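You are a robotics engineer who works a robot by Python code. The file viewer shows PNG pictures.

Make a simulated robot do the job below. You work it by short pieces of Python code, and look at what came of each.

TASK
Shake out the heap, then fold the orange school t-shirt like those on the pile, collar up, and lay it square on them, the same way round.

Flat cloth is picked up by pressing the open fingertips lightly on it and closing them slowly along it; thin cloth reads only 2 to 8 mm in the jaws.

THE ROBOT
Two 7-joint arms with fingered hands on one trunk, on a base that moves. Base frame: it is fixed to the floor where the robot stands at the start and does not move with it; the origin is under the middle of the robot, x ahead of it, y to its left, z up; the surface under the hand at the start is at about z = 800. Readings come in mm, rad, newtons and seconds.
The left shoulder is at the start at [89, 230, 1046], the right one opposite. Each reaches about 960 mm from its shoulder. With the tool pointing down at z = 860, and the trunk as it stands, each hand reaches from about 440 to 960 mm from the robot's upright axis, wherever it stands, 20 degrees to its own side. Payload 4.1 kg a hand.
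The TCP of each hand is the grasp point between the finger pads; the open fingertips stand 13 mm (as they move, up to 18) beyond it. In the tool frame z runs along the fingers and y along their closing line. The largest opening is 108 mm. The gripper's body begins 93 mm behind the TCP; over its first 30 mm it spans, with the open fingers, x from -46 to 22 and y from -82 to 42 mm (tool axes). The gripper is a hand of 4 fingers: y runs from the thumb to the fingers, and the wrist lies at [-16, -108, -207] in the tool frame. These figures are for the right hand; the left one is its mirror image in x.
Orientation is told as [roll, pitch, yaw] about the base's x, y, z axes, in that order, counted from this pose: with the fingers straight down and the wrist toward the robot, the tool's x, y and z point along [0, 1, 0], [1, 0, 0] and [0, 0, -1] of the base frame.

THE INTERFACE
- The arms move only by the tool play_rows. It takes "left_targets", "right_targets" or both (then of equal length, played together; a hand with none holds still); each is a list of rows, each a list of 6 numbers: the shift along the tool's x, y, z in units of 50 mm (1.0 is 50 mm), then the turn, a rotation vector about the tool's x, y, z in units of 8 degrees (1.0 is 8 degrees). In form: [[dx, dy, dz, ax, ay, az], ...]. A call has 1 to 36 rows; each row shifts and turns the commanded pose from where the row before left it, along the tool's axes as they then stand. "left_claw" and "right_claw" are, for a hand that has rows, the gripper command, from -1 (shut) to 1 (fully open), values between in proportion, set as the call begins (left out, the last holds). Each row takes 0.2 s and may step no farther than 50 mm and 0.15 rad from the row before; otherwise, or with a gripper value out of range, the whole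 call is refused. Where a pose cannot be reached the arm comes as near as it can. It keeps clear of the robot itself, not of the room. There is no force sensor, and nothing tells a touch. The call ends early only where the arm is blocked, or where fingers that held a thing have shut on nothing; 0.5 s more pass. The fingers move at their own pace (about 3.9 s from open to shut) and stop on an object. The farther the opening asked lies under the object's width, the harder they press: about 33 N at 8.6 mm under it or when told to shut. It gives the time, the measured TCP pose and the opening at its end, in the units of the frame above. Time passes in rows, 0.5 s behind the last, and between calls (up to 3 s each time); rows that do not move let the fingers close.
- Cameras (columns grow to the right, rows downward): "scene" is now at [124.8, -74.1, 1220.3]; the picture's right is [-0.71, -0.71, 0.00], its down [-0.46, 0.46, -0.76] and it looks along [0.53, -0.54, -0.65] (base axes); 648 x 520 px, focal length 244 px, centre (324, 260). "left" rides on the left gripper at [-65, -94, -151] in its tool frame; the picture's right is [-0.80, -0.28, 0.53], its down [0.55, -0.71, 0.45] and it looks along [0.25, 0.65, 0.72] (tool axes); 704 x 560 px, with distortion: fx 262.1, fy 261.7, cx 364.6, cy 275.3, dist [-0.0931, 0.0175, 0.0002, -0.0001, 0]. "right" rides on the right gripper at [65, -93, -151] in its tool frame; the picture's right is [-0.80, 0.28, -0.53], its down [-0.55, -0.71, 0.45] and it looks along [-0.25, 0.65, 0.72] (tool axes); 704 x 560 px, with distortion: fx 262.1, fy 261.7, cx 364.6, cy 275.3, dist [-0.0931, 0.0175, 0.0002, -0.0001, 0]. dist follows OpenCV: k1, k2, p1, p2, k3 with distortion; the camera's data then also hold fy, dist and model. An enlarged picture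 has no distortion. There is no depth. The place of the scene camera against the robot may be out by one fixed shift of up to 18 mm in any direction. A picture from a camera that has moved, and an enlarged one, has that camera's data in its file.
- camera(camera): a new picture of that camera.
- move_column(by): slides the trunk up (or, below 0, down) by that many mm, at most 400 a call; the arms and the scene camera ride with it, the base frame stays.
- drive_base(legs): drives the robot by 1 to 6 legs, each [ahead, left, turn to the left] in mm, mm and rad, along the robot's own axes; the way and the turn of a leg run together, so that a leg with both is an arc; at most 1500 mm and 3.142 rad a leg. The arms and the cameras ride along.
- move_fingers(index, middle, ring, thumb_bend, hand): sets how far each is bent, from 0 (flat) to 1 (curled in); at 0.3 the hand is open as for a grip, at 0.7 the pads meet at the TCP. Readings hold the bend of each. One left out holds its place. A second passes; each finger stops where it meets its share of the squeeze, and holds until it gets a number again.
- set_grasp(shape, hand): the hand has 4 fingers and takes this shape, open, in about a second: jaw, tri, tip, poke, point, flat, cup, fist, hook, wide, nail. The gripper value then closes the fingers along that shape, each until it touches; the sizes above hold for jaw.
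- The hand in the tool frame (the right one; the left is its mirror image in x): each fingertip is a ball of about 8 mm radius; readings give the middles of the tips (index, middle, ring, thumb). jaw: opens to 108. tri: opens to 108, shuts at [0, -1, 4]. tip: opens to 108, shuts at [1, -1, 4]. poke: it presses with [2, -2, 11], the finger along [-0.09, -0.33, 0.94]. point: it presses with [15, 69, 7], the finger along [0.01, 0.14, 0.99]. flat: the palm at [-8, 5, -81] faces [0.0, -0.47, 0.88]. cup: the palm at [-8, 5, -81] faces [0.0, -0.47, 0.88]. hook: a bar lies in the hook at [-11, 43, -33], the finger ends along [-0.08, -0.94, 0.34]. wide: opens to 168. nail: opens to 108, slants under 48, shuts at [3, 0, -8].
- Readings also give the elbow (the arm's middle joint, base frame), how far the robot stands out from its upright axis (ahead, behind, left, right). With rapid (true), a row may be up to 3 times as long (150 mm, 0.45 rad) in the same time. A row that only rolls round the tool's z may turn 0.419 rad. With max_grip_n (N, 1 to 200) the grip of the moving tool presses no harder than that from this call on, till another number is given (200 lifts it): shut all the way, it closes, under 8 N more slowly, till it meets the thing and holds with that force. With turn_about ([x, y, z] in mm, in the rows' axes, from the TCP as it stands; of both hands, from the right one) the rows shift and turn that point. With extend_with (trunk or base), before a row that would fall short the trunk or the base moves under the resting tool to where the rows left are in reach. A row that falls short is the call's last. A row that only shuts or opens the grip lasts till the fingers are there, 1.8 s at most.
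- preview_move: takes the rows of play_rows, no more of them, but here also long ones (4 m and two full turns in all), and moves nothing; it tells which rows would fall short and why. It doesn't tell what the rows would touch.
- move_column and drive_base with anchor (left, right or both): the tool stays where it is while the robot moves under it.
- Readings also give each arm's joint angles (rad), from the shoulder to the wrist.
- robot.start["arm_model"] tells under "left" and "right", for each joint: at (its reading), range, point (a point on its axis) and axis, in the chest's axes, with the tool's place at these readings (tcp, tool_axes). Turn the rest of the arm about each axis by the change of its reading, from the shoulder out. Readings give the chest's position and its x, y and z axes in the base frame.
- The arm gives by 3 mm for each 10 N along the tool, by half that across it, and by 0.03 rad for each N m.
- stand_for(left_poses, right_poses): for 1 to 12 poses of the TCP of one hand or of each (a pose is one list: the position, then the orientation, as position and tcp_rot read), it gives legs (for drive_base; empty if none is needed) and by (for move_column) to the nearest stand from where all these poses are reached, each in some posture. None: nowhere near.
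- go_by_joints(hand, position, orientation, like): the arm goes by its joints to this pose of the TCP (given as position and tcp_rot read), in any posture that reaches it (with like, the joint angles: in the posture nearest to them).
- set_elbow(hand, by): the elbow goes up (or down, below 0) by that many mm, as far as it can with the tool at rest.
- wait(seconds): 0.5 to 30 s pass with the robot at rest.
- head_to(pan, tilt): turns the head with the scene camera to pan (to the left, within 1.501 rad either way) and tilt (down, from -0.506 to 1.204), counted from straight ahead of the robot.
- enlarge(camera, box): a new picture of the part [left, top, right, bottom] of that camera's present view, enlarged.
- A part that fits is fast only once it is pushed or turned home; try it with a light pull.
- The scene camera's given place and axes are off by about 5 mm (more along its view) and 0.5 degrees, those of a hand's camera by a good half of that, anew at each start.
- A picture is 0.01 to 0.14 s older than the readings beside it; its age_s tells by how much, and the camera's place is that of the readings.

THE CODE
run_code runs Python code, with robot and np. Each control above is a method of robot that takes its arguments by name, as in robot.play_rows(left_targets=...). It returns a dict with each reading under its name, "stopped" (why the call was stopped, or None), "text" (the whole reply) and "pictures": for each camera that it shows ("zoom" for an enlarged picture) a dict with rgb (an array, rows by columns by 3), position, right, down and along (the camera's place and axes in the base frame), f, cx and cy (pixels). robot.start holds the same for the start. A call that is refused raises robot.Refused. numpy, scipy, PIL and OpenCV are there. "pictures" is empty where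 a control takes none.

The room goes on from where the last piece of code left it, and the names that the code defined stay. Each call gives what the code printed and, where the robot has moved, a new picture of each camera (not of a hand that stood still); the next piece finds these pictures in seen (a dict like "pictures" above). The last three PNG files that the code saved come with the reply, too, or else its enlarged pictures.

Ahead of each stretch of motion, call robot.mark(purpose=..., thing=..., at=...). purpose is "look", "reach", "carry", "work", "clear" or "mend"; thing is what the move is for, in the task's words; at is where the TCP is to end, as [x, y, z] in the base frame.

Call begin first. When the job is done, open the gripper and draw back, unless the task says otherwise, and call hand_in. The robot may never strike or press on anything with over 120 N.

Request:
begin()

```text
The code runs in /workdir/runs/start0.
clock: 0.0
left_position: [594.1, -103.8, 1129.6]
left_tcp_rot: [0.0, 0.002, 0.002]
left_gripper_width: 107.5
left_shape: jaw
left_bend: [0.3, 0.3, 0.3, 0.3]
left_fingertips: [[-9.1, 61.8, 4.3], [9.8, 61.9, 3.5], [27.9, 62.0, -0.1], [6.6, -61.4, 1.6]]
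left_joint angles: [2.086, 0.531, -1.171, 1.229, -1.702, 1.663, -2.0]
left_elbow: [413.0, 228.0, 1253.0]
right_position: [404.7, -540.5, 1136.4]
right_tcp_rot: [-0.002, 0.002, -0.002]
right_gripper_width: 107.8
right_shape: jaw
right_bend: [0.3, 0.3, 0.3, 0.3]
right_fingertips: [[9.4, 60.4, 3.9], [-10.0, 62.5, 3.5], [-28.6, 61.8, 0.1], [-7.3, -60.1, 1.7]]
right_joint angles: [0.721, 2.473, -0.74, 1.669, -0.648, 1.065, 2.819]
right_elbow: [-30.0, -502.0, 1275.0]
trunk travel left (down, up): [-522.0, 418.0]
robot x, y, heading: [-2.1, 0.4, 0.0]
stands out: [680.0, 290.0, 310.0, 670.0]
chest position: [2.9, -2.2, 1015.0]
chest axes: [[1.0, 0.0001, -0.0028], [-0.0001, 1.0, 0.0022], [0.0028, -0.0022, 1.0]]
head pan, tilt: [-0.787, 0.707]
at 0 s; pictures: scene, right, left
```

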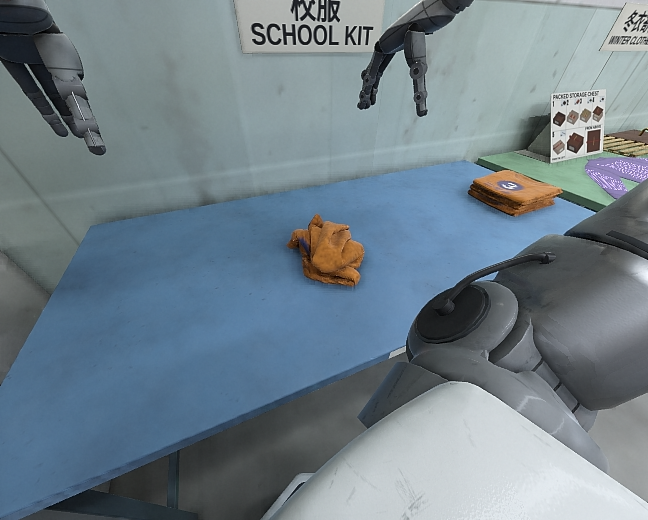

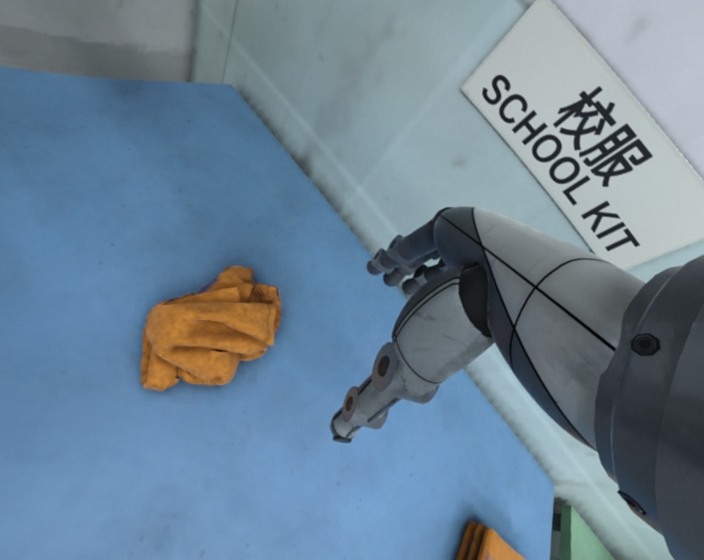

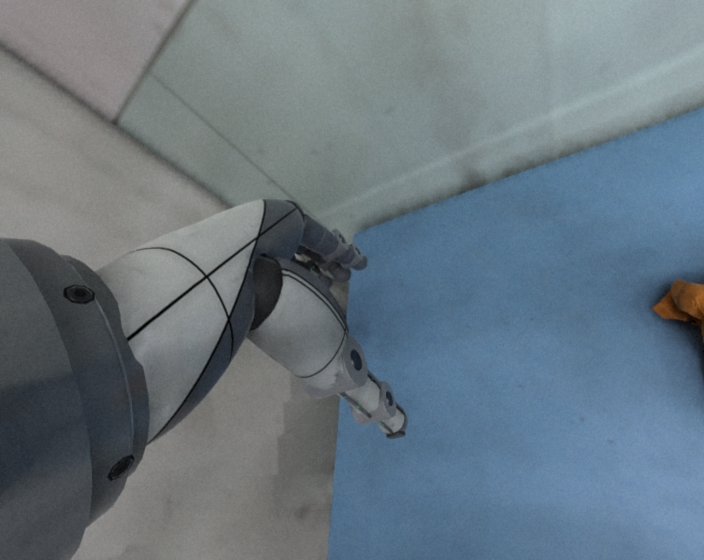

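```python
import json
print(robot.start.keys())
for k,v in robot.start['pictures'].items():
    print(k, {a:(b if a!='rgb' else b.shape) for a,b in v.items()})
print(robot.start['arm_model'])
from PIL import Image
z=robot.enlarge(camera='scene',box=[455,150,575,230])
print(z['text'])
Image.fromarray(z['pictures']['zoom']['rgb']).save('a.png')
z2=robot.enlarge(camera='scene',box=[270,200,390,300])
Image.fromarray(z2['pictures']['zoom']['rgb']).save('b.png')
z3=robot.enlarge(camera='scene',box=[530,80,630,170])
Image.fromarray(z3['pictures']['zoom']['rgb']).save('c.png')
```

```text
dict_keys(['stopped', 'text', 'clock', 'left_position', 'left_tcp_rot', 'left_gripper_width', 'left_shape', 'left_bend', 'left_fingertips', 'left_joint angles', 'left_elbow', 'right_position', 'right_tcp_rot', 'right_gripper_width', 'right_shape', 'right_bend', 'right_fingertips', 'right_joint angles', 'right_elbow', 'trunk travel left (down, up)', 'robot x, y, heading', 'stands out', 'chest position', 'chest axes', 'head pan, tilt', 'pictures', 'arm_model'])
scene {'position': array([ 124.8,  -74.1, 1220.3]), 'right': array([-7.079e-01, -7.063e-01,  5.000e-04]), 'down': array([-0.4612,  0.4618, -0.7576]), 'along': array([ 0.5349, -0.5365, -0.6527]), 'f': 243.9, 'cx': 324.0, 'cy': 260.0, 'age_s': 0.037, 'rgb': (520, 648, 3)}
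right {'position': array([ 312.5, -474.5, 1287.6]), 'right': array([ 0.2818, -0.7976,  0.5333]), 'down': array([-0.7066, -0.5485, -0.4471]), 'along': array([ 0.6491, -0.2508, -0.7182]), 'f': 262.1, 'cx': 364.6, 'cy': 275.3, 'fy': 261.7, 'dist': array([-0.0931,  0.0175,  0.0002, -0.0001,  0.    ]), 'model': 'radial', 'age_s': 0.019, 'rgb': (560, 704, 3)}
left {'position': array([ 500. , -168.9, 1281.9]), 'right': array([-0.2821, -0.7979, -0.5327]), 'down': array([-0.7058,  0.5487, -0.448 ]), 'along': array([ 0.6498,  0.2497, -0.718 ]), 'f': 262.1, 'cx': 364.6, 'cy': 275.3, 'fy': 261.7, 'dist': array([-0.0931,  0.0175,  0.0002, -0.0001,  0.    ]), 'model': 'radial', 'age_s': 0.025, 'rgb': (560, 704, 3)}
{'left': {'at': [2.08637, 0.53128, -1.17094, 1.22836, -1.70135, 1.66312, -2.00067], 'range': [[-1.15192, 2.96706], [-0.40143, 2.56563], [-2.56563, 2.56563], [0.03491, 2.51327], [-2.86234, 2.86234], [-2.00713, 2.00713], [-3.00197, 3.00197]], 'point': [[67.1, 167.9, 0.1], [86.0, 231.9, 31.1], [183.1, 240.9, 91.8], [409.3, 230.8, 238.5], [463.7, 148.2, 287.1], [478.4, -82.0, 325.1], [511.7, -82.2, 281.3]], 'axis': [[0.0008, -0.956, -0.2934], [-0.4954, -0.2553, 0.8303], [-0.8453, -0.0784, -0.5285], [0.5342, -0.1399, -0.8337], [-0.2757, 0.9035, -0.3283], [0.7228, 0.42, 0.5488], [-0.6056, 0.0023, 0.7958]], 'slides': [False, False, False, False, False, False, False], 'tcp': [587.7, -98.9, 118.7], 'tool_axes': [[-0.0014, 1.0, -0.004], [1.0, 0.0014, 0.0047], [0.0047, -0.004, -1.0]]}, 'right': {'at': [0.7203, 2.47278, -0.74037, 1.66941, -0.64769, 1.06448, 2.8194], 'range': [[-1.15192, 2.96706], [-0.40143, 2.56563], [-2.56563, 2.56563], [0.03491, 2.51327], [-2.86234, 2.86234], [-2.00713, 2.00713], [-3.00197, 3.00197]], 'point': [[67.1, -163.4, 0.8], [81.5, -235.4, 6.2], [38.3, -311.2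, 80.9], [-33.2, -499.0, 261.1], [58.6, -550.1, 294.4], [289.1, -550.6, 332.9], [322.4, -550.8, 289.1]], 'axis': [[-0.0008, -0.9547, 0.2976], [-0.7498, -0.1963, -0.6318], [-0.3754, -0.6601, 0.6506], [0.1036, 0.6677, 0.7372], [0.9535, -0.2775, 0.1173], [0.2533, 0.9492, 0.1865], [0.6051, -0.0051, -0.7962]], 'slides': [False, False, False, False, False, False, False], 'tcp': [398.2, -535.6, 126.3], 'tool_axes': [[0.0013, 1.0, -0.0053], [1.0, -0.0013, 0.0041], [0.0041, -0.0053, -1.0]]}}
5.40 times; it has an f, cx and cy of its own
at 0 s; pictures: a.png, b.png, c.png
```

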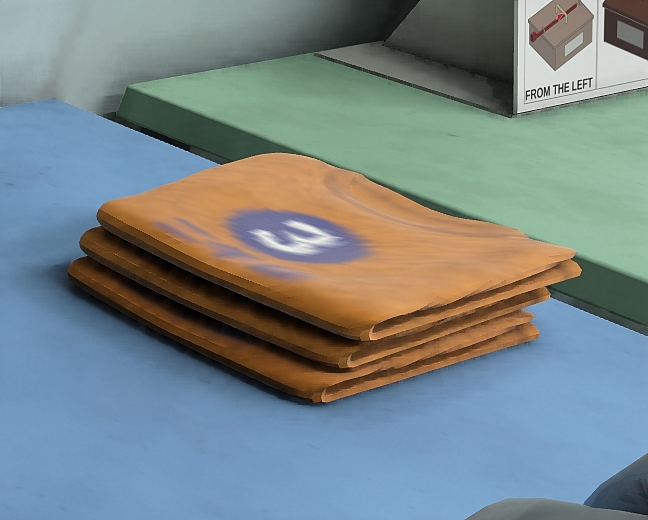

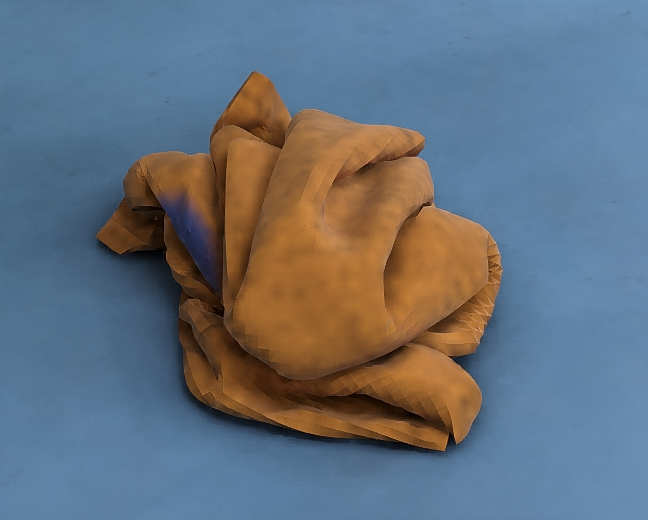

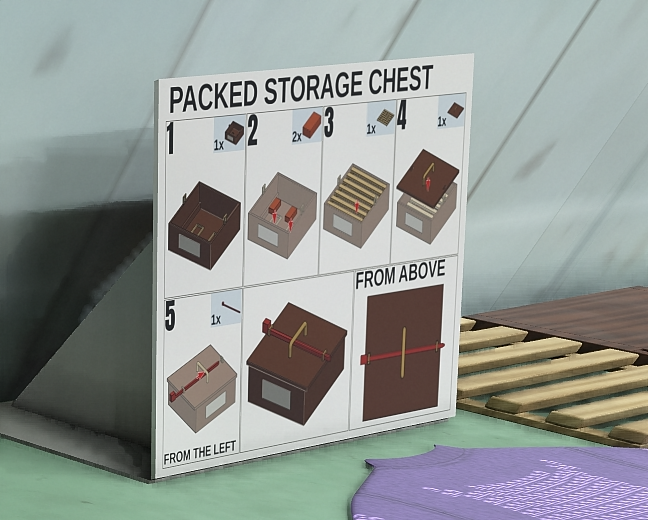

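```python
import cv2
from PIL import Image, ImageDraw
from scipy.spatial.transform import Rotation as Rot
np.set_printoptions(precision=1,suppress=True,linewidth=150)
def ray(p,u,v):
    if p.get('dist') is not None and np.any(p['dist']):
        K=np.array([[p['f'],0,p['cx']],[0,p.get('fy',p['f']),p['cy']],[0,0,1.]])
        x,y=cv2.undistortPointsIter(np.array([[[u,v]]],float),K,np.array(p['dist'],float),None,None,(3,100,1e-8))[0,0]
    else:
        x=(u-p['cx'])/p['f'];y=(v-p['cy'])/p.get('fy',p['f'])
    d=np.array(p['along'])+x*np.array(p['right'])+y*np.array(p['down'])
    return np.array(p['position'],float),d/np.linalg.norm(d)
def onz(p,u,v,z=800):
    o,d=ray(p,u,v); return o+d*(z-o[2])/d[2]
def proj(p,P):
    P=np.atleast_2d(np.array(P,float))-np.array(p['position'])
    X=P@np.array(p['right']);Y=P@np.array(p['down']);Z=P@np.array(p['along'])
    x=X/Z;y=Y/Z
    if p.get('dist') is not None and np.any(p['dist']):
        k1,k2,p1,p2,k3=p['dist'];r2=x*x+y*y
        s=1+k1*r2+k2*r2*r2+k3*r2**3
        x,y=x*s+2*p1*x*y+p2*(r2+2*x*x),y*s+p1*(r2+2*y*y)+2*p2*x*y
    out=np.stack([p['f']*x+p['cx'],p.get('fy',p['f'])*y+p['cy']],1)
    out[Z<=0]=-1e4
    return out
def tri(*obs):
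    A=np.zeros((3,3));b=np.zeros(3);rs=[]
    for p,u,v in obs:
        o,d=ray(p,u,v);M=np.eye(3)-np.outer(d,d);A+=M;b+=M@o;rs.append((o,M))
    X=np.linalg.solve(A,b)
    return X,[round(float(np.linalg.norm(M@(X-o))),1) for o,M in rs]
P0=robot.start['pictures']
S,R,L=P0['scene'],P0['right'],P0['left']
print('corner far-left',tri((S,91,226),(R,232,84),(L,355,234)))
print('corner far-right',tri((S,465,160),(R,555,487)))
for uv in [(91,226),(465,160),(0,385),(0,519),(400,350),(597,212),(300,393)]: print(uv,onz(S,*uv))
print('heap',[onz(S,*uv) for uv in [(290,245),(305,277),(354,288),(364,250)]])
zp=z['pictures']['zoom']
print('pile',[onz(zp,*uv) for uv in [(68,275),(318,404),(538,338)]])
def top(p,x0,x1,y0,y1,zz=800,s=1.0,grid=50):
    # top view; picture up = +x, right = -y
    W=int((y1-y0)*s);H=int((x1-x0)*s)
    yy,xx=np.meshgrid(y1-np.arange(W)/s,x1-np.arange(H)/s)
    P=np.stack([xx.ravel(),yy.ravel(),np.full(xx.size,zz)],1)
    uv=proj(p,P).astype(np.float32)
    im=cv2.remap(p['rgb'],uv[:,0].reshape(H,W),uv[:,1].reshape(H,W),cv2.INTER_CUBIC)
    im=Image.fromarray(im);d=ImageDraw.Draw(im)
    if grid:
        for x in np.arange(np.ceil(x0/grid)*grid,x1,grid):
            d.line([(0,(x1-x)*s),(8,(x1-x)*s)],fill=(255,255,0));d.text((10,(x1-x)*s-5),str(int(x)),fill=(255,255,0))
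            for y in np.arange(np.ceil(y0/grid)*grid,y1,grid):
                d.ellipse([((y1-y)*s-1,(x1-x)*s-1),((y1-y)*s+1,(x1-x)*s+1)],fill=(255,255,255))
        for y in np.arange(np.ceil(y0/grid)*grid,y1,grid):
            d.line([((y1-y)*s,0),((y1-y)*s,8)],fill=(255,255,0));d.text(((y1-y)*s-10,10),str(int(y)),fill=(255,255,0))
    return im
top(S,-200,1200,-1400,400,s=0.6,grid=100).save('a.png')
top(R,-200,1200,-1400,400,s=0.6,grid=100).save('b.png')
```

```text
corner far-left (array([1088.9,  -20.5,  804.2]), [3.0, 1.2, 2.1])
corner far-right (array([  478.9, -1379.8,   831.6]), [8.9, 8.9])
(91, 226) [1103.8  -17.4  800. ]
(465, 160) [  511.9 -1468.8   800. ]
(0, 385) [624.7 183.5 800. ]
(0, 519) [408.9 183.1 800. ]
(400, 350) [ 189.8 -338.4  800. ]
(597, 212) [  -14.5 -1258.8   800. ]
(300, 393) [ 264.  -158.9  800. ]
heap [array([ 583.8, -397.5,  800. ]), array([ 457.1, -341.7,  800. ]), array([ 349.2, -398.2,  800. ]), array([ 420.8, -528. ,  800. ])]
pile [array([  357.2, -1096.9,   800. ]), array([  178.2, -1022.6,   800. ]), array([   99.1, -1221.5,   800. ])]
at 0 s; pictures: a.png, b.png
```

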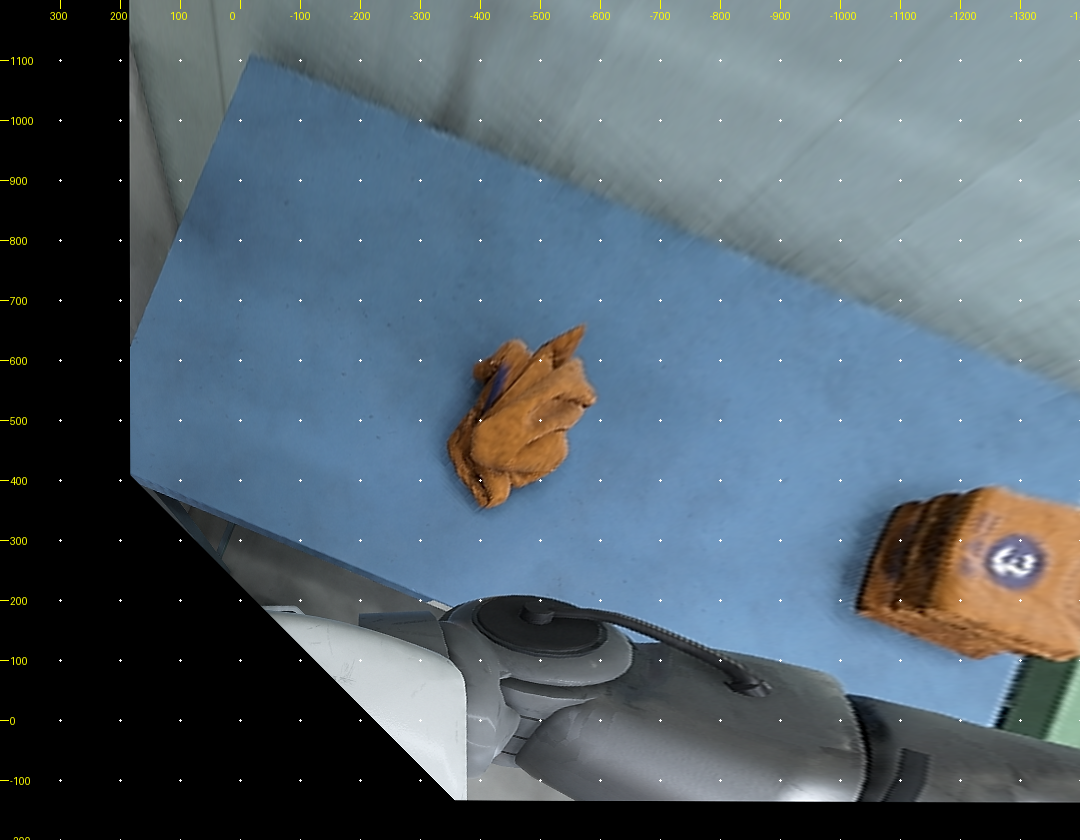

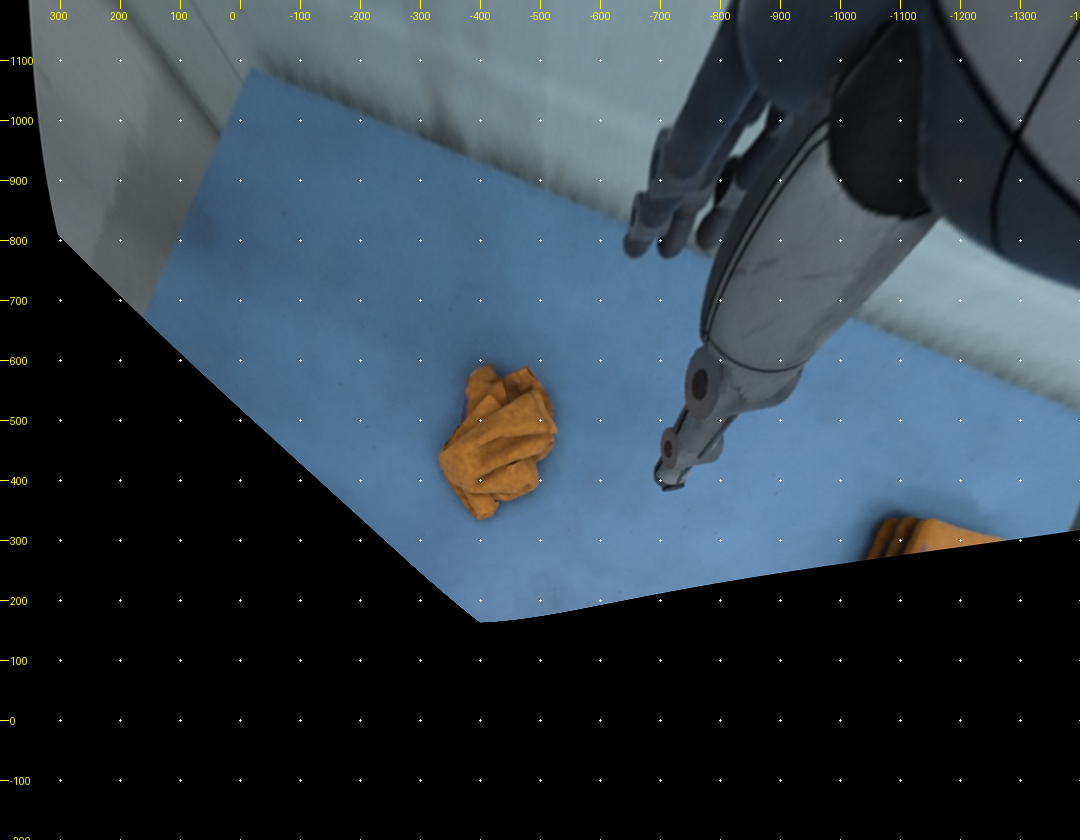

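```python
def zoom(cam,box,name):
    z=robot.enlarge(camera=cam,box=[int(b) for b in box]);p=z['pictures']['zoom']
    Image.fromarray(p['rgb']).save(name);return p
zr=zoom('right',[125,250,300,400],'a.png')
zs=zoom('scene',[490,172,570,225],'b.png')
top(zp,50,450,-1300,-950,zz=862,s=2.2).save('c.png')
print({a:(b if a!='rgb' else b.shape) for a,b in zr.items()})
```

```text
{'position': array([ 312.5, -474.5, 1287.6]), 'right': array([ 0.3, -0.8,  0.5]), 'down': array([-0.7, -0.5, -0.4]), 'along': array([ 0.6, -0.3, -0.7]), 'f': 896.6, 'cx': 913.5, 'cy': 93.7, 'age_s': 0.019, 'rgb': (563, 704, 3)}
at 0 s; pictures: a.png, b.png, c.png
```

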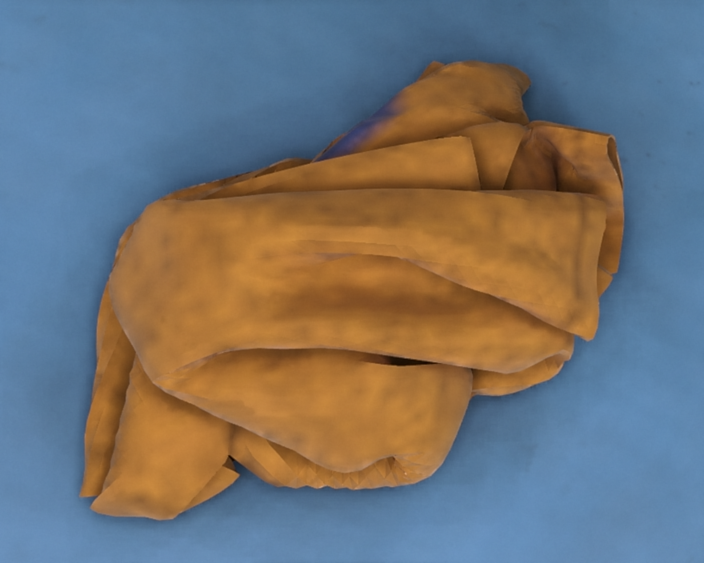

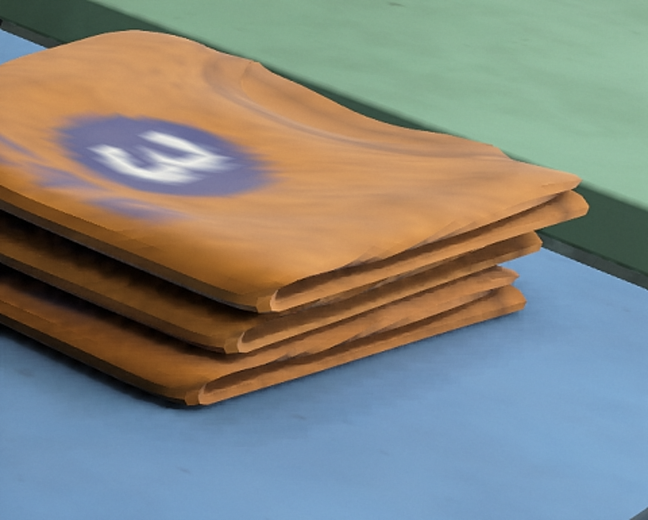

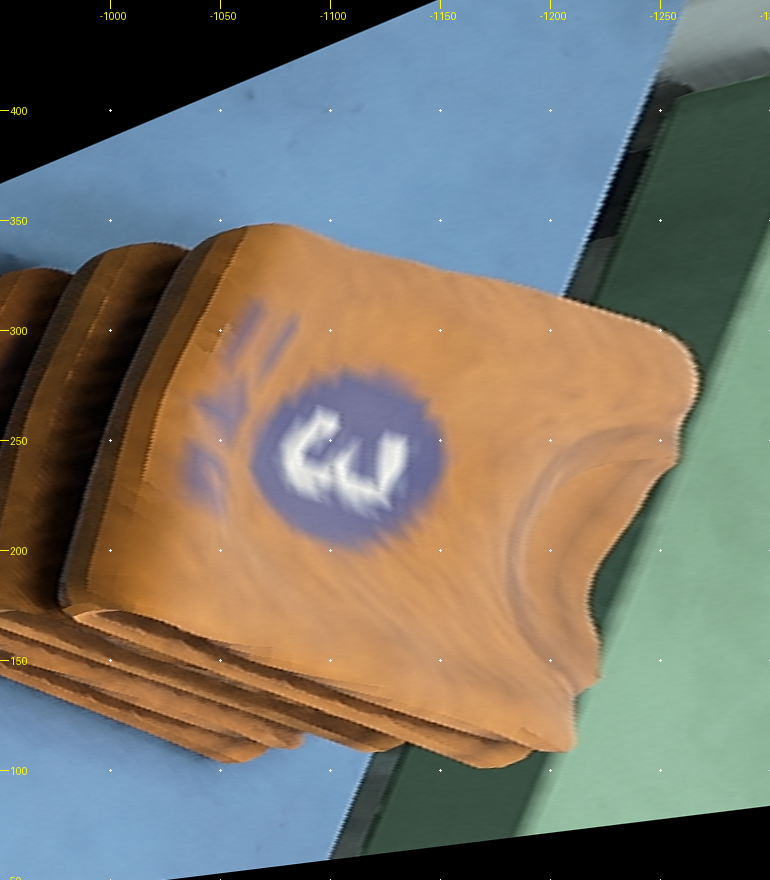

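```python
def bluemask(rgb):
    r,g,b=[rgb[...,i].astype(int) for i in range(3)]
    return (b-r>35)&(b-g>15)
def edge_pts(p,cols,v0,v1,first=True):
    m=bluemask(p['rgb']);out=[]
    for u in cols:
        idx=np.where(m[v0:v1,u])[0]
        if len(idx): out.append(onz(p,u,v0+(idx[0]-.5 if first else idx[-1]+.5)))
    return np.array(out)
for nm,e in [('far S',edge_pts(S,range(100,460,10),150,260)),('near S',edge_pts(S,range(20,380,10),300,520,False)),('far R',edge_pts(R,range(240,360,6),60,300)),('far L',edge_pts(L,range(380,700,10),60,300))]:
    k=np.polyfit(e[:,1],e[:,0],1);print(nm,np.degrees(-np.arctan(k[0])),k[1]*np.cos(np.arctan(k[0])),np.std(np.polyval(k,e[:,1])-e[:,0]))
AM=robot.start['arm_model']
R0=np.array([[0,1,0],[1,0,0],[0,0,-1.]]).T
def rpy2R(r): return Rot.from_euler('xyz',r).as_matrix()@R0
def R2rpy(R): return Rot.from_matrix(R@R0.T).as_euler('xyz')
def fk(h,q,pts=False):
    m=AM[h];Rr=np.eye(3);t=np.zeros(3);P=[];A=[]
    for i in range(7):
        a=np.array(m['axis'][i]);a=a/np.linalg.norm(a);p=np.array(m['point'][i])
        P.append(Rr@p+t);A.append(Rr@a)
        Ri=Rot.from_rotvec(a*(q[i]-m['at'][i])).as_matrix()
        t=Rr@(p-Ri@p)+t;Rr=Rr@Ri
    tcp=Rr@np.array(m['tcp'])+t;Rt=Rr@np.array(m['tool_axes']).T
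    return (tcp,Rt,np.array(P),np.array(A)) if pts else (tcp,Rt)
for h in ['left','right']:
    tcp,Rt,P,A=fk(h,AM[h]['at'],True)
    print(h,(P-tcp)@Rt, np.round(A@Rt,2).tolist())
    print(fk(h,[0,0,0,0.035,0,0,0],True))
```

```text
far S -21.973700813242015 1035.7509933279416 2.8796270157826784
near S -22.342108243557924 301.235227523923 0.7528276052230669
far R -22.545303798984566 1012.2976774355888 0.8286803469535399
far L -22.510756381205862 1021.7146405235104 0.9501967330866313
left [[ 268.  -520.8  115.1]
 [ 331.9 -501.6   83.9]
 [ 340.5 -404.3   23.6]
 [ 329.5 -177.4 -122. ]
 [ 246.6 -122.9 -170. ]
 [  16.2 -108.3 -207. ]
 [  16.2  -75.2 -163. ]] [[-0.95, -0.0, 0.3], [-0.26, -0.49, -0.83], [-0.08, -0.85, 0.52], [-0.14, 0.53, 0.84], [0.91, -0.28, 0.32], [0.42, 0.73, -0.55], [-0.0, -0.6, -0.8]]
(array([  51.3,  288.5, -945.8]), array([[ 0. ,  0.8, -0.6],
       [ 1. , -0. , -0. ],
       [-0. , -0.6, -0.8]]), array([[  67.1,  167.9,    0.1],
       [  67.1,  241.5,   -0.2],
       [  67.5,  241.2, -115. ],
       [  99.8,  240.7, -382.9],
       [  72.2,  240.4, -489.6],
       [  80.6,  305.1, -714.1],
       [  82.7,  305.1, -769.1]]), array([[ 0. , -1. , -0.3],
       [ 1. , -0. ,  0. ],
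       [-0. ,  0. ,  1. ],
       [-0. , -1. ,  0. ],
       [-0. ,  0. ,  1. ],
       [-0. , -1. ,  0. ],
       [-0. ,  0. ,  1. ]]))
right [[ 372.4 -332.1  122.2]
 [ 300.4 -317.6  117.2]
 [ 224.2 -360.4   42.7]
 [  35.3 -430.9 -136.8]
 [ -15.8 -338.9 -169.4]
 [ -16.2 -108.2 -207. ]
 [ -16.2  -75.1 -163. ]] [[-0.96, 0.0, -0.29], [-0.19, -0.75, 0.63], [-0.66, -0.37, -0.65], [0.66, 0.11, -0.74], [-0.28, 0.95, -0.11], [0.95, 0.25, -0.19], [-0.0, 0.6, 0.8]]
(array([  51.4, -288.2, -944.5]), array([[ 0. ,  0.8, -0.6],
       [ 1. , -0. , -0. ],
       [-0. , -0.6, -0.8]]), array([[  67.1, -163.4,    0.8],
       [  67.2, -237. ,    1. ],
       [  67.4, -237.3, -113.9],
       [  99.8, -238. , -381.9],
       [  72.3, -238.2, -488.6],
       [  80.8, -303.8, -712.7],
       [  82.9, -304. , -767.7]]), array([[-0. , -1. ,  0.3],
       [-1. , -0. , -0. ],
       [ 0. , -0. , -1. ],
       [-0. , -1. ,  0. ],
       [ 0. , -0. , -1. ],
       [-0. , -1. ,  0. ],
       [ 0. , -0. , -1. ]]))
at 0 s; pictures: none, as the robot has not moved
```

```python
TH=np.radians(-22.45)
RT=Rot.from_euler('z',TH).as_matrix()   # table frame -> base frame
def B(p): return RT@np.array(p,float)
def T(p): return RT.T@np.array(p,float)
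def Tcam(p):
    q=dict(p)
    for k in ['position','right','down','along']: q[k]=T(p[k])
    return q
ST={}
def upd(r):
    ST.update({k:v for k,v in r.items() if k not in('pictures','text')})
    if r.get('stopped'): print('STOPPED',r['stopped'])
    return r
upd(robot.start)
def leg_to(X,Y,head=0):
    x,y,h=ST['robot x, y, heading'];d=B([X,Y,0])[:2]-np.array([x,y]);th=TH+head-h
    d=Rot.from_euler('z',-h).as_matrix()[:2,:2]@d
    V=np.eye(2) if abs(th)<1e-4 else np.array([[np.sin(th),-(1-np.cos(th))],[1-np.cos(th),np.sin(th)]])/th
    a=np.linalg.solve(V,d);return [float(a[0]),float(a[1]),float(th)]
print(leg_to(0,-230))
robot.mark(purpose='reach',thing='heap (orange school t-shirt)',at=B([600,-215,1380]).tolist())
r=upd(robot.move_column(by=250))
r=upd(robot.drive_base(legs=[leg_to(0,-230)]))
r=upd(robot.head_to(pan=0,tilt=0.85))
print(r['text'])
```

```text
[-42.908609070167316, -227.0332754495597, -0.391826417072727]
clock: 7.6
left_position: [424.4, -535.4, 1379.7]
left_tcp_rot: [0.002, 0.002, -0.389]
left_gripper_width: 107.5
left_shape: jaw
left_bend: [0.3, 0.3, 0.3, 0.3]
left_fingertips: [[-9.1, 61.8, 4.3], [9.8, 61.9, 3.5], [27.9, 62.0, -0.1], [6.6, -61.4, 1.6]]
left_joint angles: [2.087, 0.532, -1.171, 1.229, -1.7, 1.665, -2.002]
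left_elbow: [383.0, -159.0, 1503.0]
right_position: [82.8, -866.9, 1386.5]
right_tcp_rot: [0.0, 0.002, -0.393]
right_gripper_width: 107.8
right_shape: jaw
right_bend: [0.3, 0.3, 0.3, 0.3]
right_fingertips: [[9.4, 60.4, 3.9], [-10.0, 62.5, 3.5], [-28.6, 61.8, 0.1], [-7.3, -60.1, 1.7]]
right_joint angles: [0.723, 2.473, -0.742, 1.67, -0.649, 1.066, 2.822]
right_elbow: [-305.0, -666.0, 1525.0]
trunk travel left (down, up): [-772.0, 168.0]
robot x, y, heading: [-86.4, -215.6, -0.393]
stands out: [680.0, 290.0, 310.0, 670.0]
chest position: [-83.4, -216.8, 1265.0]
chest axes: [[0.9247, -0.3807, -0.0029], [0.3807, 0.9247, 0.0021], [0.0019, -0.003, 1.0]]
head pan, tilt: [0.0, 0.848]
at 8 s; pictures: scene, right, left
```

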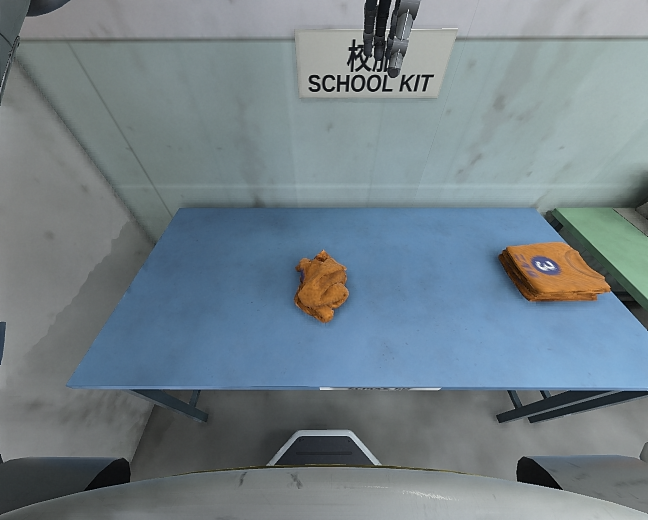

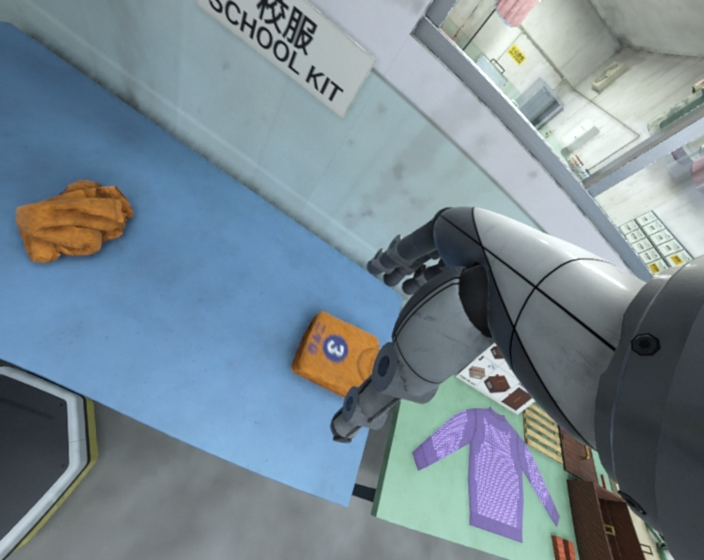

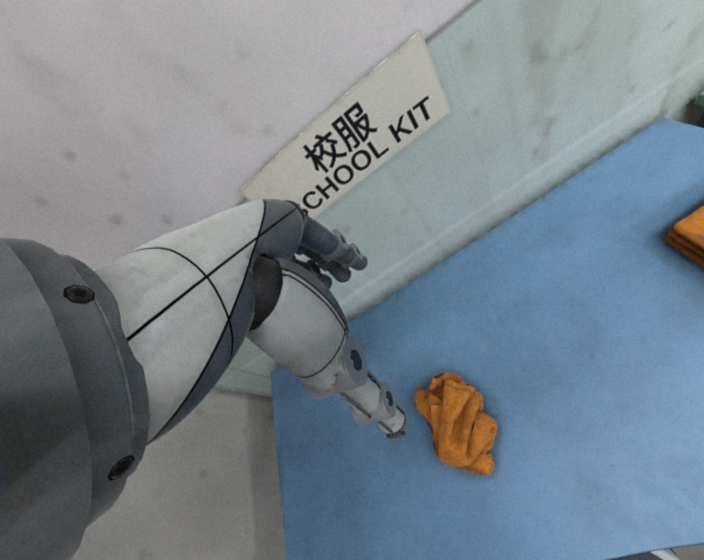

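```python
V1={k:Tcam(v) for k,v in seen.items()}
def zoomT(cam,box,name=None):
    z=robot.enlarge(camera=cam,box=[int(b) for b in box]);p=z['pictures']['zoom']
    if name: Image.fromarray(p['rgb']).save(name)
    return Tcam(p)
hs=zoomT('scene',[270,243,378,330],'a.png')
hl=zoomT('left',[390,368,530,480],'b.png')
hr=zoomT('right',[10,168,145,276],'c.png')
print(V1['scene']['position'])
```

```text
[ 148.8 -232.3 1456.7]
at 8 s; pictures: a.png, b.png, c.png
```

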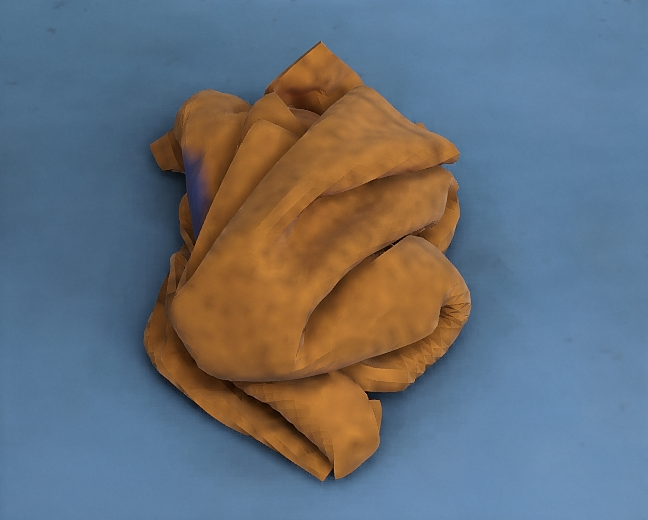

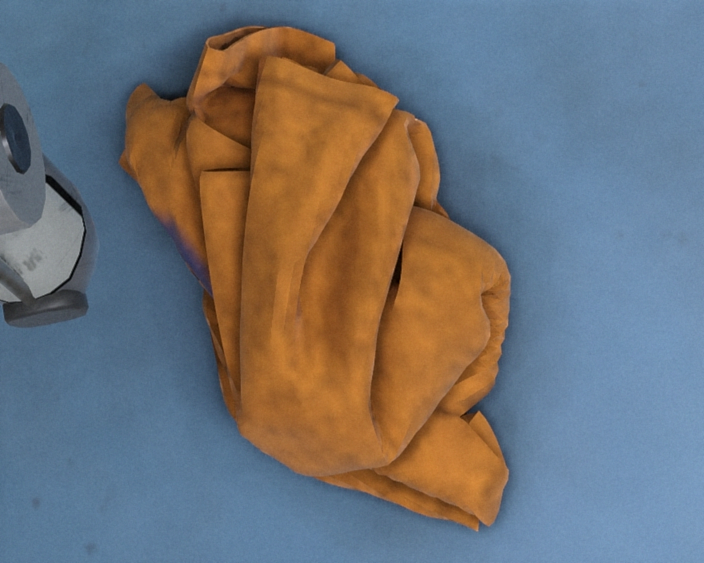

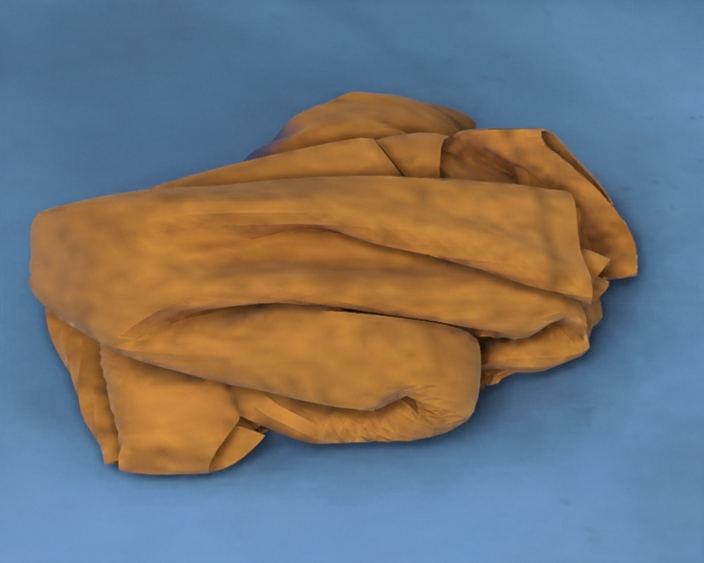

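```python
ps=zoomT('scene',[492,222,618,322],'a.png')
pr=zoomT('right',[280,300,400,400],'b.png')
pl=zoomT('scene',[300,360,460,420],'c.png')
```

```text
at 8 s; pictures: a.png, b.png, c.png
```

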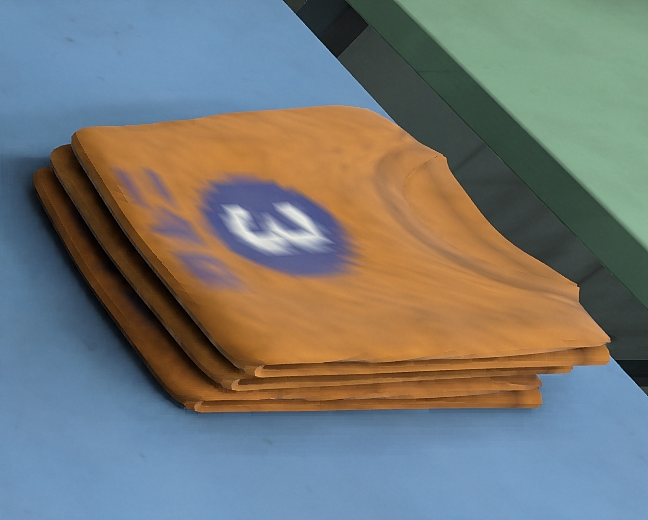

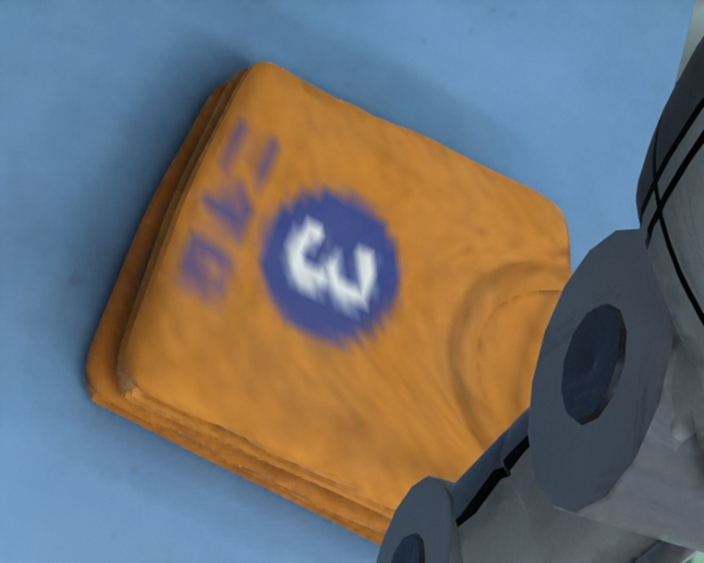

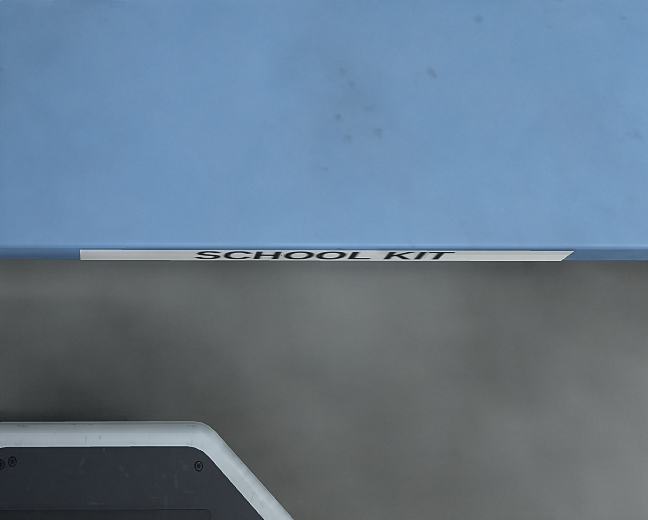

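```python
zrT=Tcam(zr);zpT=Tcam(zp)
F={'A':[(459,155),(398,99),(592,298),(592,338)],'B':[(362,86),(266,57),(573,193),(603,198)],'C':[(255,122),(201,172),(373,139),(471,138)],'D':[(321,42),(208,39),(543,129),(613,135)],'E':[(324,481),(478,530),(105,463),(82,496)]}
for k,v in F.items():
    print(k,tri(*[(c,*uv) for c,uv in zip([hs,hl,hr,zrT],v)]), tri(*[(c,*uv) for c,uv in zip([hl,hr,zrT],v[1:])]))
print('pile nl top',tri((ps,255,367),(pr,131,392),(zpT,368,332)))
print('pile nl bottom',tri((ps,190,411),(pr,95,402),(zpT,318,404)))
print('pile far l top',tri((ps,78,130),(pr,258,63),(zpT,103,205)))
print('collar',tri((ps,578,288),(zpT,527,234)),tri((ps,446,157),(zpT,361,175)))
print('nr',tri((ps,609,343),(zpT,575,252)))
print('3',tri((ps,276,228),(pr,331,265),(zpT,293,238)))
s=V1['scene']
for uv in [(66,386),(180,208),(535,208),(640,388)]: print(onz(s,*uv))
print(tri((s,180,208),(V1['left'],273,369),(Tcam(R),232,84),(Tcam(L),355,234)))
print(tri((s,535,208),(V1['left'],667,119),(Tcam(R),555,487)))
```

```text
A (array([ 626.7, -306.9,  858.2]), [9.2, 4.3, 5.1, 1.6]) (array([ 626.2, -307.9,  852.1]), [2.6, 2.0, 1.7])
B (array([ 672.3, -255.8,  861.5]), [8.7, 3.9, 4.7, 2.1]) (array([ 672.7, -255.8,  854.4]), [2.4, 1.2, 1.9])
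C (array([ 631.5, -200.6,  880.3]), [8.7, 3.8, 4.4, 1.8]) (array([ 630.4, -202.1,  877.5]), [1.9, 2.2, 1.2])
D (array([ 686.8, -234.1,  881.7]), [8.6, 5.2, 5.2, 1.7]) (array([ 686.1, -235.4,  878.4]), [4.0, 3.5, 1.5])
E (array([ 461.5, -235.9,  818.2]), [8.8, 4.0, 6.1, 0.6]) (array([ 459.6, -235.4,  809.6]), [2.9, 2.7, 1.6])
pile nl top (array([ 539.7, -867. ,  855.4]), [7.8, 14.0, 6.2])
pile nl bottom (array([ 542.3, -864.2,  805.8]), [7.6, 13.8, 6.2])
pile far l top (array([ 719.8, -850.7,  863.6]), [7.2, 12.6, 5.4])
collar (array([  600.4, -1090.1,   856.8]), [2.7, 2.7]) (array([  710.1, -1085.9,   856.1]), [0.9, 0.9])
nr (array([  559.3, -1068.8,   863.5]), [0.1, 0.1])
3 (array([ 641.8, -936. ,  858.3]), [5.9, 12.3, 6.5])
[310.4 406.5 800. ]
[1029.1  406.1  800. ]
[ 1027.9 -1155.3   800. ]
[  308.1 -1003.6   800. ]
(array([1024. ,  400.3,  796.8]), [6.8, 10.4, 5.8, 2.0])
(array([  980.9, -1120. ,   829.5]), [9.7, 10.2, 7.2])
at 8 s; pictures: none, as the robot has not moved
```

```python
def poseT(h,st=None):
    st=st or ST
    return T(st[h+'_position']),RT.T@rpy2R(st[h+'_tcp_rot'])
def tipsT(h,st=None):
    st=st or ST
    p,Rr=poseT(h,st);return p+np.array(st[h+'_fingertips'])@Rr.T
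def overlay(p,pts,name,sc=1,rad=8):
    im=Image.fromarray(p['rgb']);im=im.resize((im.width*sc,im.height*sc),Image.BICUBIC);d=ImageDraw.Draw(im)
    for P in pts:
        u,v=(proj(p,P)[0]+0.5)*sc-.5;rr=rad*p['f']/((np.array(P)-p['position'])@p['along'])*sc
        d.ellipse([u-rr,v-rr,u+rr,v+rr],outline=(255,0,0))
    if name: im.save(name)
    return im
fz=zoomT('scene',[335,0,443,86])
overlay(fz,tipsT('left'),'a.png')
im=overlay(Tcam(S),np.vstack([tipsT('left',robot.start),tipsT('right',robot.start)]),None,sc=4)
im.crop((100,300,500,700)).resize((800,800)).save('b.png')
im.crop((1380,150,1780,550)).resize((800,800)).save('c.png')
print(tipsT('left'),proj(fz,tipsT('left')))
```

```text
[[ 658.5 -341.7 1375.3]
 [ 658.6 -322.8 1376.1]
 [ 658.6 -304.7 1379.7]
 [ 535.3 -326.3 1378.2]] [[341.9 344.1]
 [272.6 340.2]
 [207.6 323. ]
 [377.5 444.2]]
at 8 s; pictures: a.png, b.png, c.png
```

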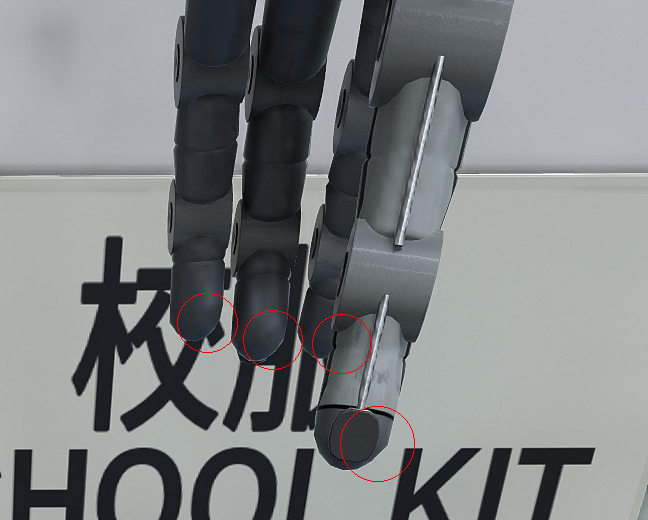

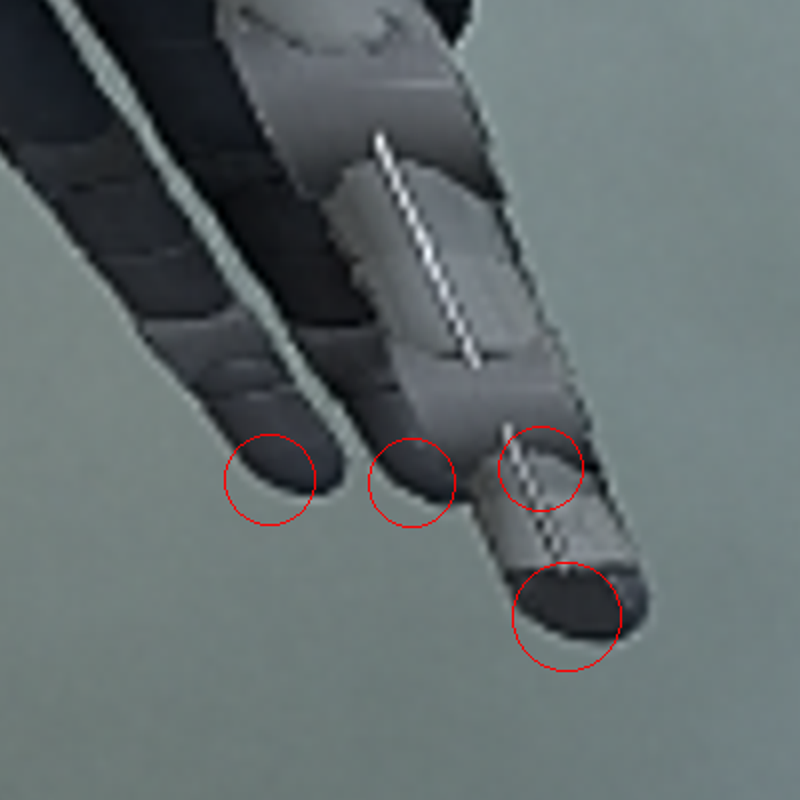

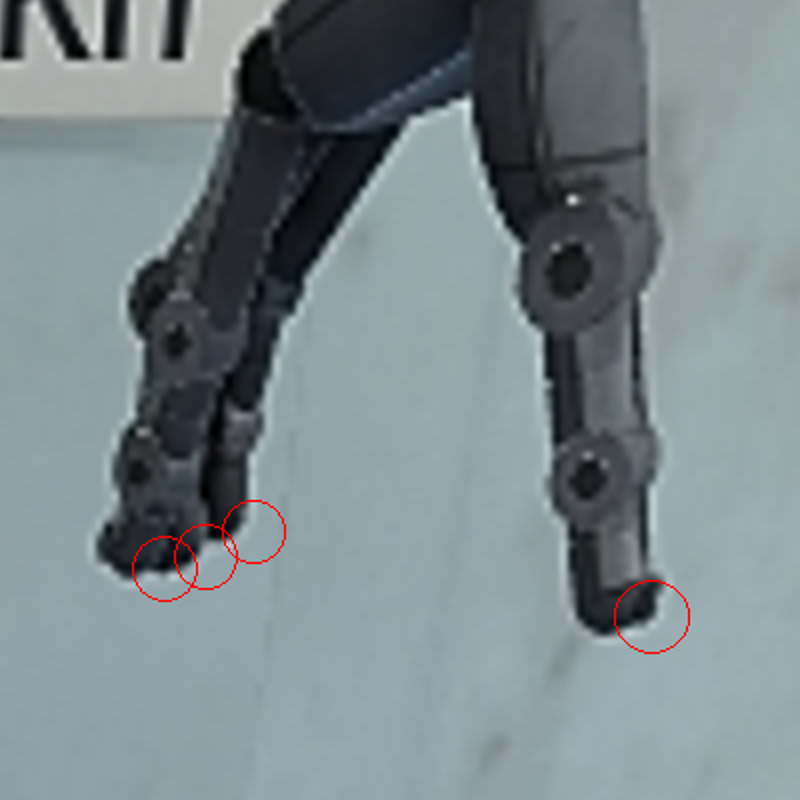

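```python
from scipy.optimize import least_squares
def corr(p,cam,par,head=0.0):
    # par: dict cam -> (offset in cam axes(3), rotvec in cam axes(3)); 'fix' offset in the robot frame
    q=dict(p);C=np.stack([p['right'],p['down'],p['along']],1)
    U,_,Vt=np.linalg.svd(C);C=U@Vt
    o=par[cam];pos=p['position']+C@o[:3]
    if cam=='scene': pos=pos+Rot.from_euler('z',head).as_matrix()@par['fix']
    C=C@Rot.from_rotvec(o[3:]).as_matrix()
    q.update(position=pos,right=C[:,0],down=C[:,1],along=C[:,2]);return q
ST0=Tcam(S);RT0=Tcam(R);LT0=Tcam(L);hsT0=Tcam(z2['pictures']['zoom'])
# (picture, cam, heading in table frame, epoch)
CAMS={'S':(ST0,'scene',-TH,0),'R':(RT0,'right',0,0),'L':(LT0,'left',0,0),'zr':(zrT,'right',0,0),'zp':(zpT,'scene',-TH,0),'h0':(hsT0,'scene',-TH,0),
 'hs':(hs,'scene',0,1),'hl':(hl,'left',0,1),'hr':(hr,'right',0,1),'ps':(ps,'scene',0,1),'pr':(pr,'right',0,1),'fz':(fz,'scene',0,1),'s':(V1['scene'],'scene',0,1),'l':(V1['left'],'left',0,1),'r':(V1['right'],'right',0,1)}
OB={k:[(c,*uv) for c,uv in zip(['hs','hl','hr','zr'],v)] for k,v in F.items()}
OB['A'].append(('h0',424,137));OB['D'].append(('h0',255,71));OB['E'].append(('h0',445,451));OB['C'].append(('h0',230,139))
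OB['p1']=[('ps',255,367),('pr',131,392),('zp',368,332)];OB['p2']=[('ps',190,411),('pr',95,402),('zp',318,404)]
OB['c1']=[('ps',578,288),('zp',527,234)];OB['c2']=[('ps',446,157),('zp',361,175)];OB['three']=[('ps',276,228),('pr',331,265),('zp',293,238)]
OB['tFL']=[('s',180,208),('l',273,369),('R',232,84),('L',355,234),('S',91,226)]
OB['tFR']=[('s',535,208),('l',667,119),('R',555,487),('S',465,160)]
OB['sign1']=[('s',300,97),('R',461,89),('S',243,53)]
OB['sign2']=[('s',438,98),('l',451,114),('r',344,117)]
t1=tipsT('left');t0l=tipsT('left',robot.start);t0r=tipsT('right',robot.start)
cb=lambda u,v:((100+u/2+.25)/4-.5,(300+v/2+.25)/4-.5);cc=lambda u,v:((1380+u/2+.25)/4-.5,(150+v/2+.25)/4-.5)
KN=[('fz',t1[2],197,316),('fz',t1[1],261,334),('fz',t1[0],328,333),('fz',t1[3],352,436),('S',t0l[2],*cb(300,455)),('S',t0l[1],*cb(440,465)),('S',t0l[3],*cb(590,595)),('S',t0r[0],*cc(140,540)),('S',t0r[3],*cc(612,597))]
names=list(OB);X0=np.concatenate([tri(*[(CAMS[c][0],u,v) for c,u,v in OB[n]])[0] for n in names])
def unpack(x):
    return {'scene':x[0:6],'left':x[6:12],'right':x[12:18],'fix':x[18:21]},x[21:24],x[24:].reshape(-1,3)
sig=np.array([4,4,6,.008,.008,.008]+[2.5,2.5,3,.004,.004,.004]*2+[10,10,10,4,4,.003])
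def res(x):
    par,od,P=unpack(x);cs={k:corr(c[0],c[1],par,c[2]) for k,c in CAMS.items()};r=[x[:24]/sig]
    for n,Pt in zip(names,P):
        for c,u,v in OB[n]:
            Q=Pt if CAMS[c][3] else Rot.from_euler('z',od[2]).apply(Pt)+[od[0],od[1],0]
            r.append((proj(cs[c],Q)[0]-[u,v])/(1.0 if cs[c]['f']<300 else 3.0))
    for c,Pt,u,v in KN: r.append((proj(cs[c],Pt)[0]-[u,v])/(1.0 if cs[c]['f']<300 else 6.0))
    return np.concatenate(r)
sol=least_squares(res,np.concatenate([np.zeros(24),X0]),x_scale=np.concatenate([sig,np.ones(len(X0))*3]),loss='soft_l1')
PAR,od,P=unpack(sol.x)
with np.printoptions(precision=4): print(PAR,od)
for n,p in zip(names,P): print(n,p)
print(np.round(sol.fun[24:],1))
```

```text
{'scene': array([-0.896 ,  4.0664, -9.0689, -0.0042,  0.0031,  0.003 ]), 'left': array([-0.8732, -0.2082, -1.8484, -0.0009, -0.0072,  0.0001]), 'right': array([-0.1719, -0.5927,  1.6568,  0.0013,  0.0022, -0.0002]), 'fix': array([-4.8256, -0.2019, -1.6899])} [ 1.9056 -0.7765 -0.0008]
A [ 629.8 -304.8  846.4]
B [ 677.  -252.3  848.1]
C [ 634.8 -196.5  869.2]
D [ 690.3 -230.7  871.6]
E [ 461.3 -231.2  801.5]
p1 [ 531.4 -873.5  849.7]
p2 [ 534.4 -871.   799.3]
c1 [  585.3 -1099.7   850.8]
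c2 [  698.7 -1100.4   847.5]
three [ 634.1 -942.6  853.5]
tFL [1028.9  414.3  790.2]
tFR [ 1006.1 -1158.6   799.2]
sign1 [1039.  -155.1 1210.8]
sign2 [1037.5 -595.5 1210.3]
[ 0.1 -0.5 -0.1 -0.  -0.1 -0.2  0.   0.1  0.2  0.6 -0.5  0.1  0.1 -0.5 -0.5 -0.   0.4  0.4  0.9 -0.7  0.2 -0.4 -0.1 -0.2 -0.6 -0.4  0.1  0.8  0.3
 -0.5  0.2  1.4  0.7 -0.3 -0.3  0.1 -0.5  0.1  0.   0.1 -0.4  0.   0.2  0.6 -0.3  0.  -0.2 -0.5 -0.2  1.   0.2 -0.6  0.3 -0.2  0.5  0.3 -0.1 -0.4
 -0.2  0.1  0.3  1.4 -0.9 -1.   0.1  0.2 -0.2 -0.2 -1.1 -0.1  0.3  0.4  0.4 -0.3 -0.6 -0.4 -0.9  1.5  0.6  0.7  0.1 -0.   0.2  0.1  0.2  0.1 -0.1
  0.  -0.2 -0.4  1.1 -0.2 -0.4  0.7  0.5 -0.1  0.   0.1 -0.7 -0.4  0.1 -0.7 -0.8  0.6 -0.3 -0.3 -0.4 -0.5 -0.3  0.3  1.1 -0.6 -0.2  0.7 -0.5 -0.1
  0.9 -0.3 -0.1  1.8  0.   0.4]
at 8 s; pictures: none, as the robot has not moved
```

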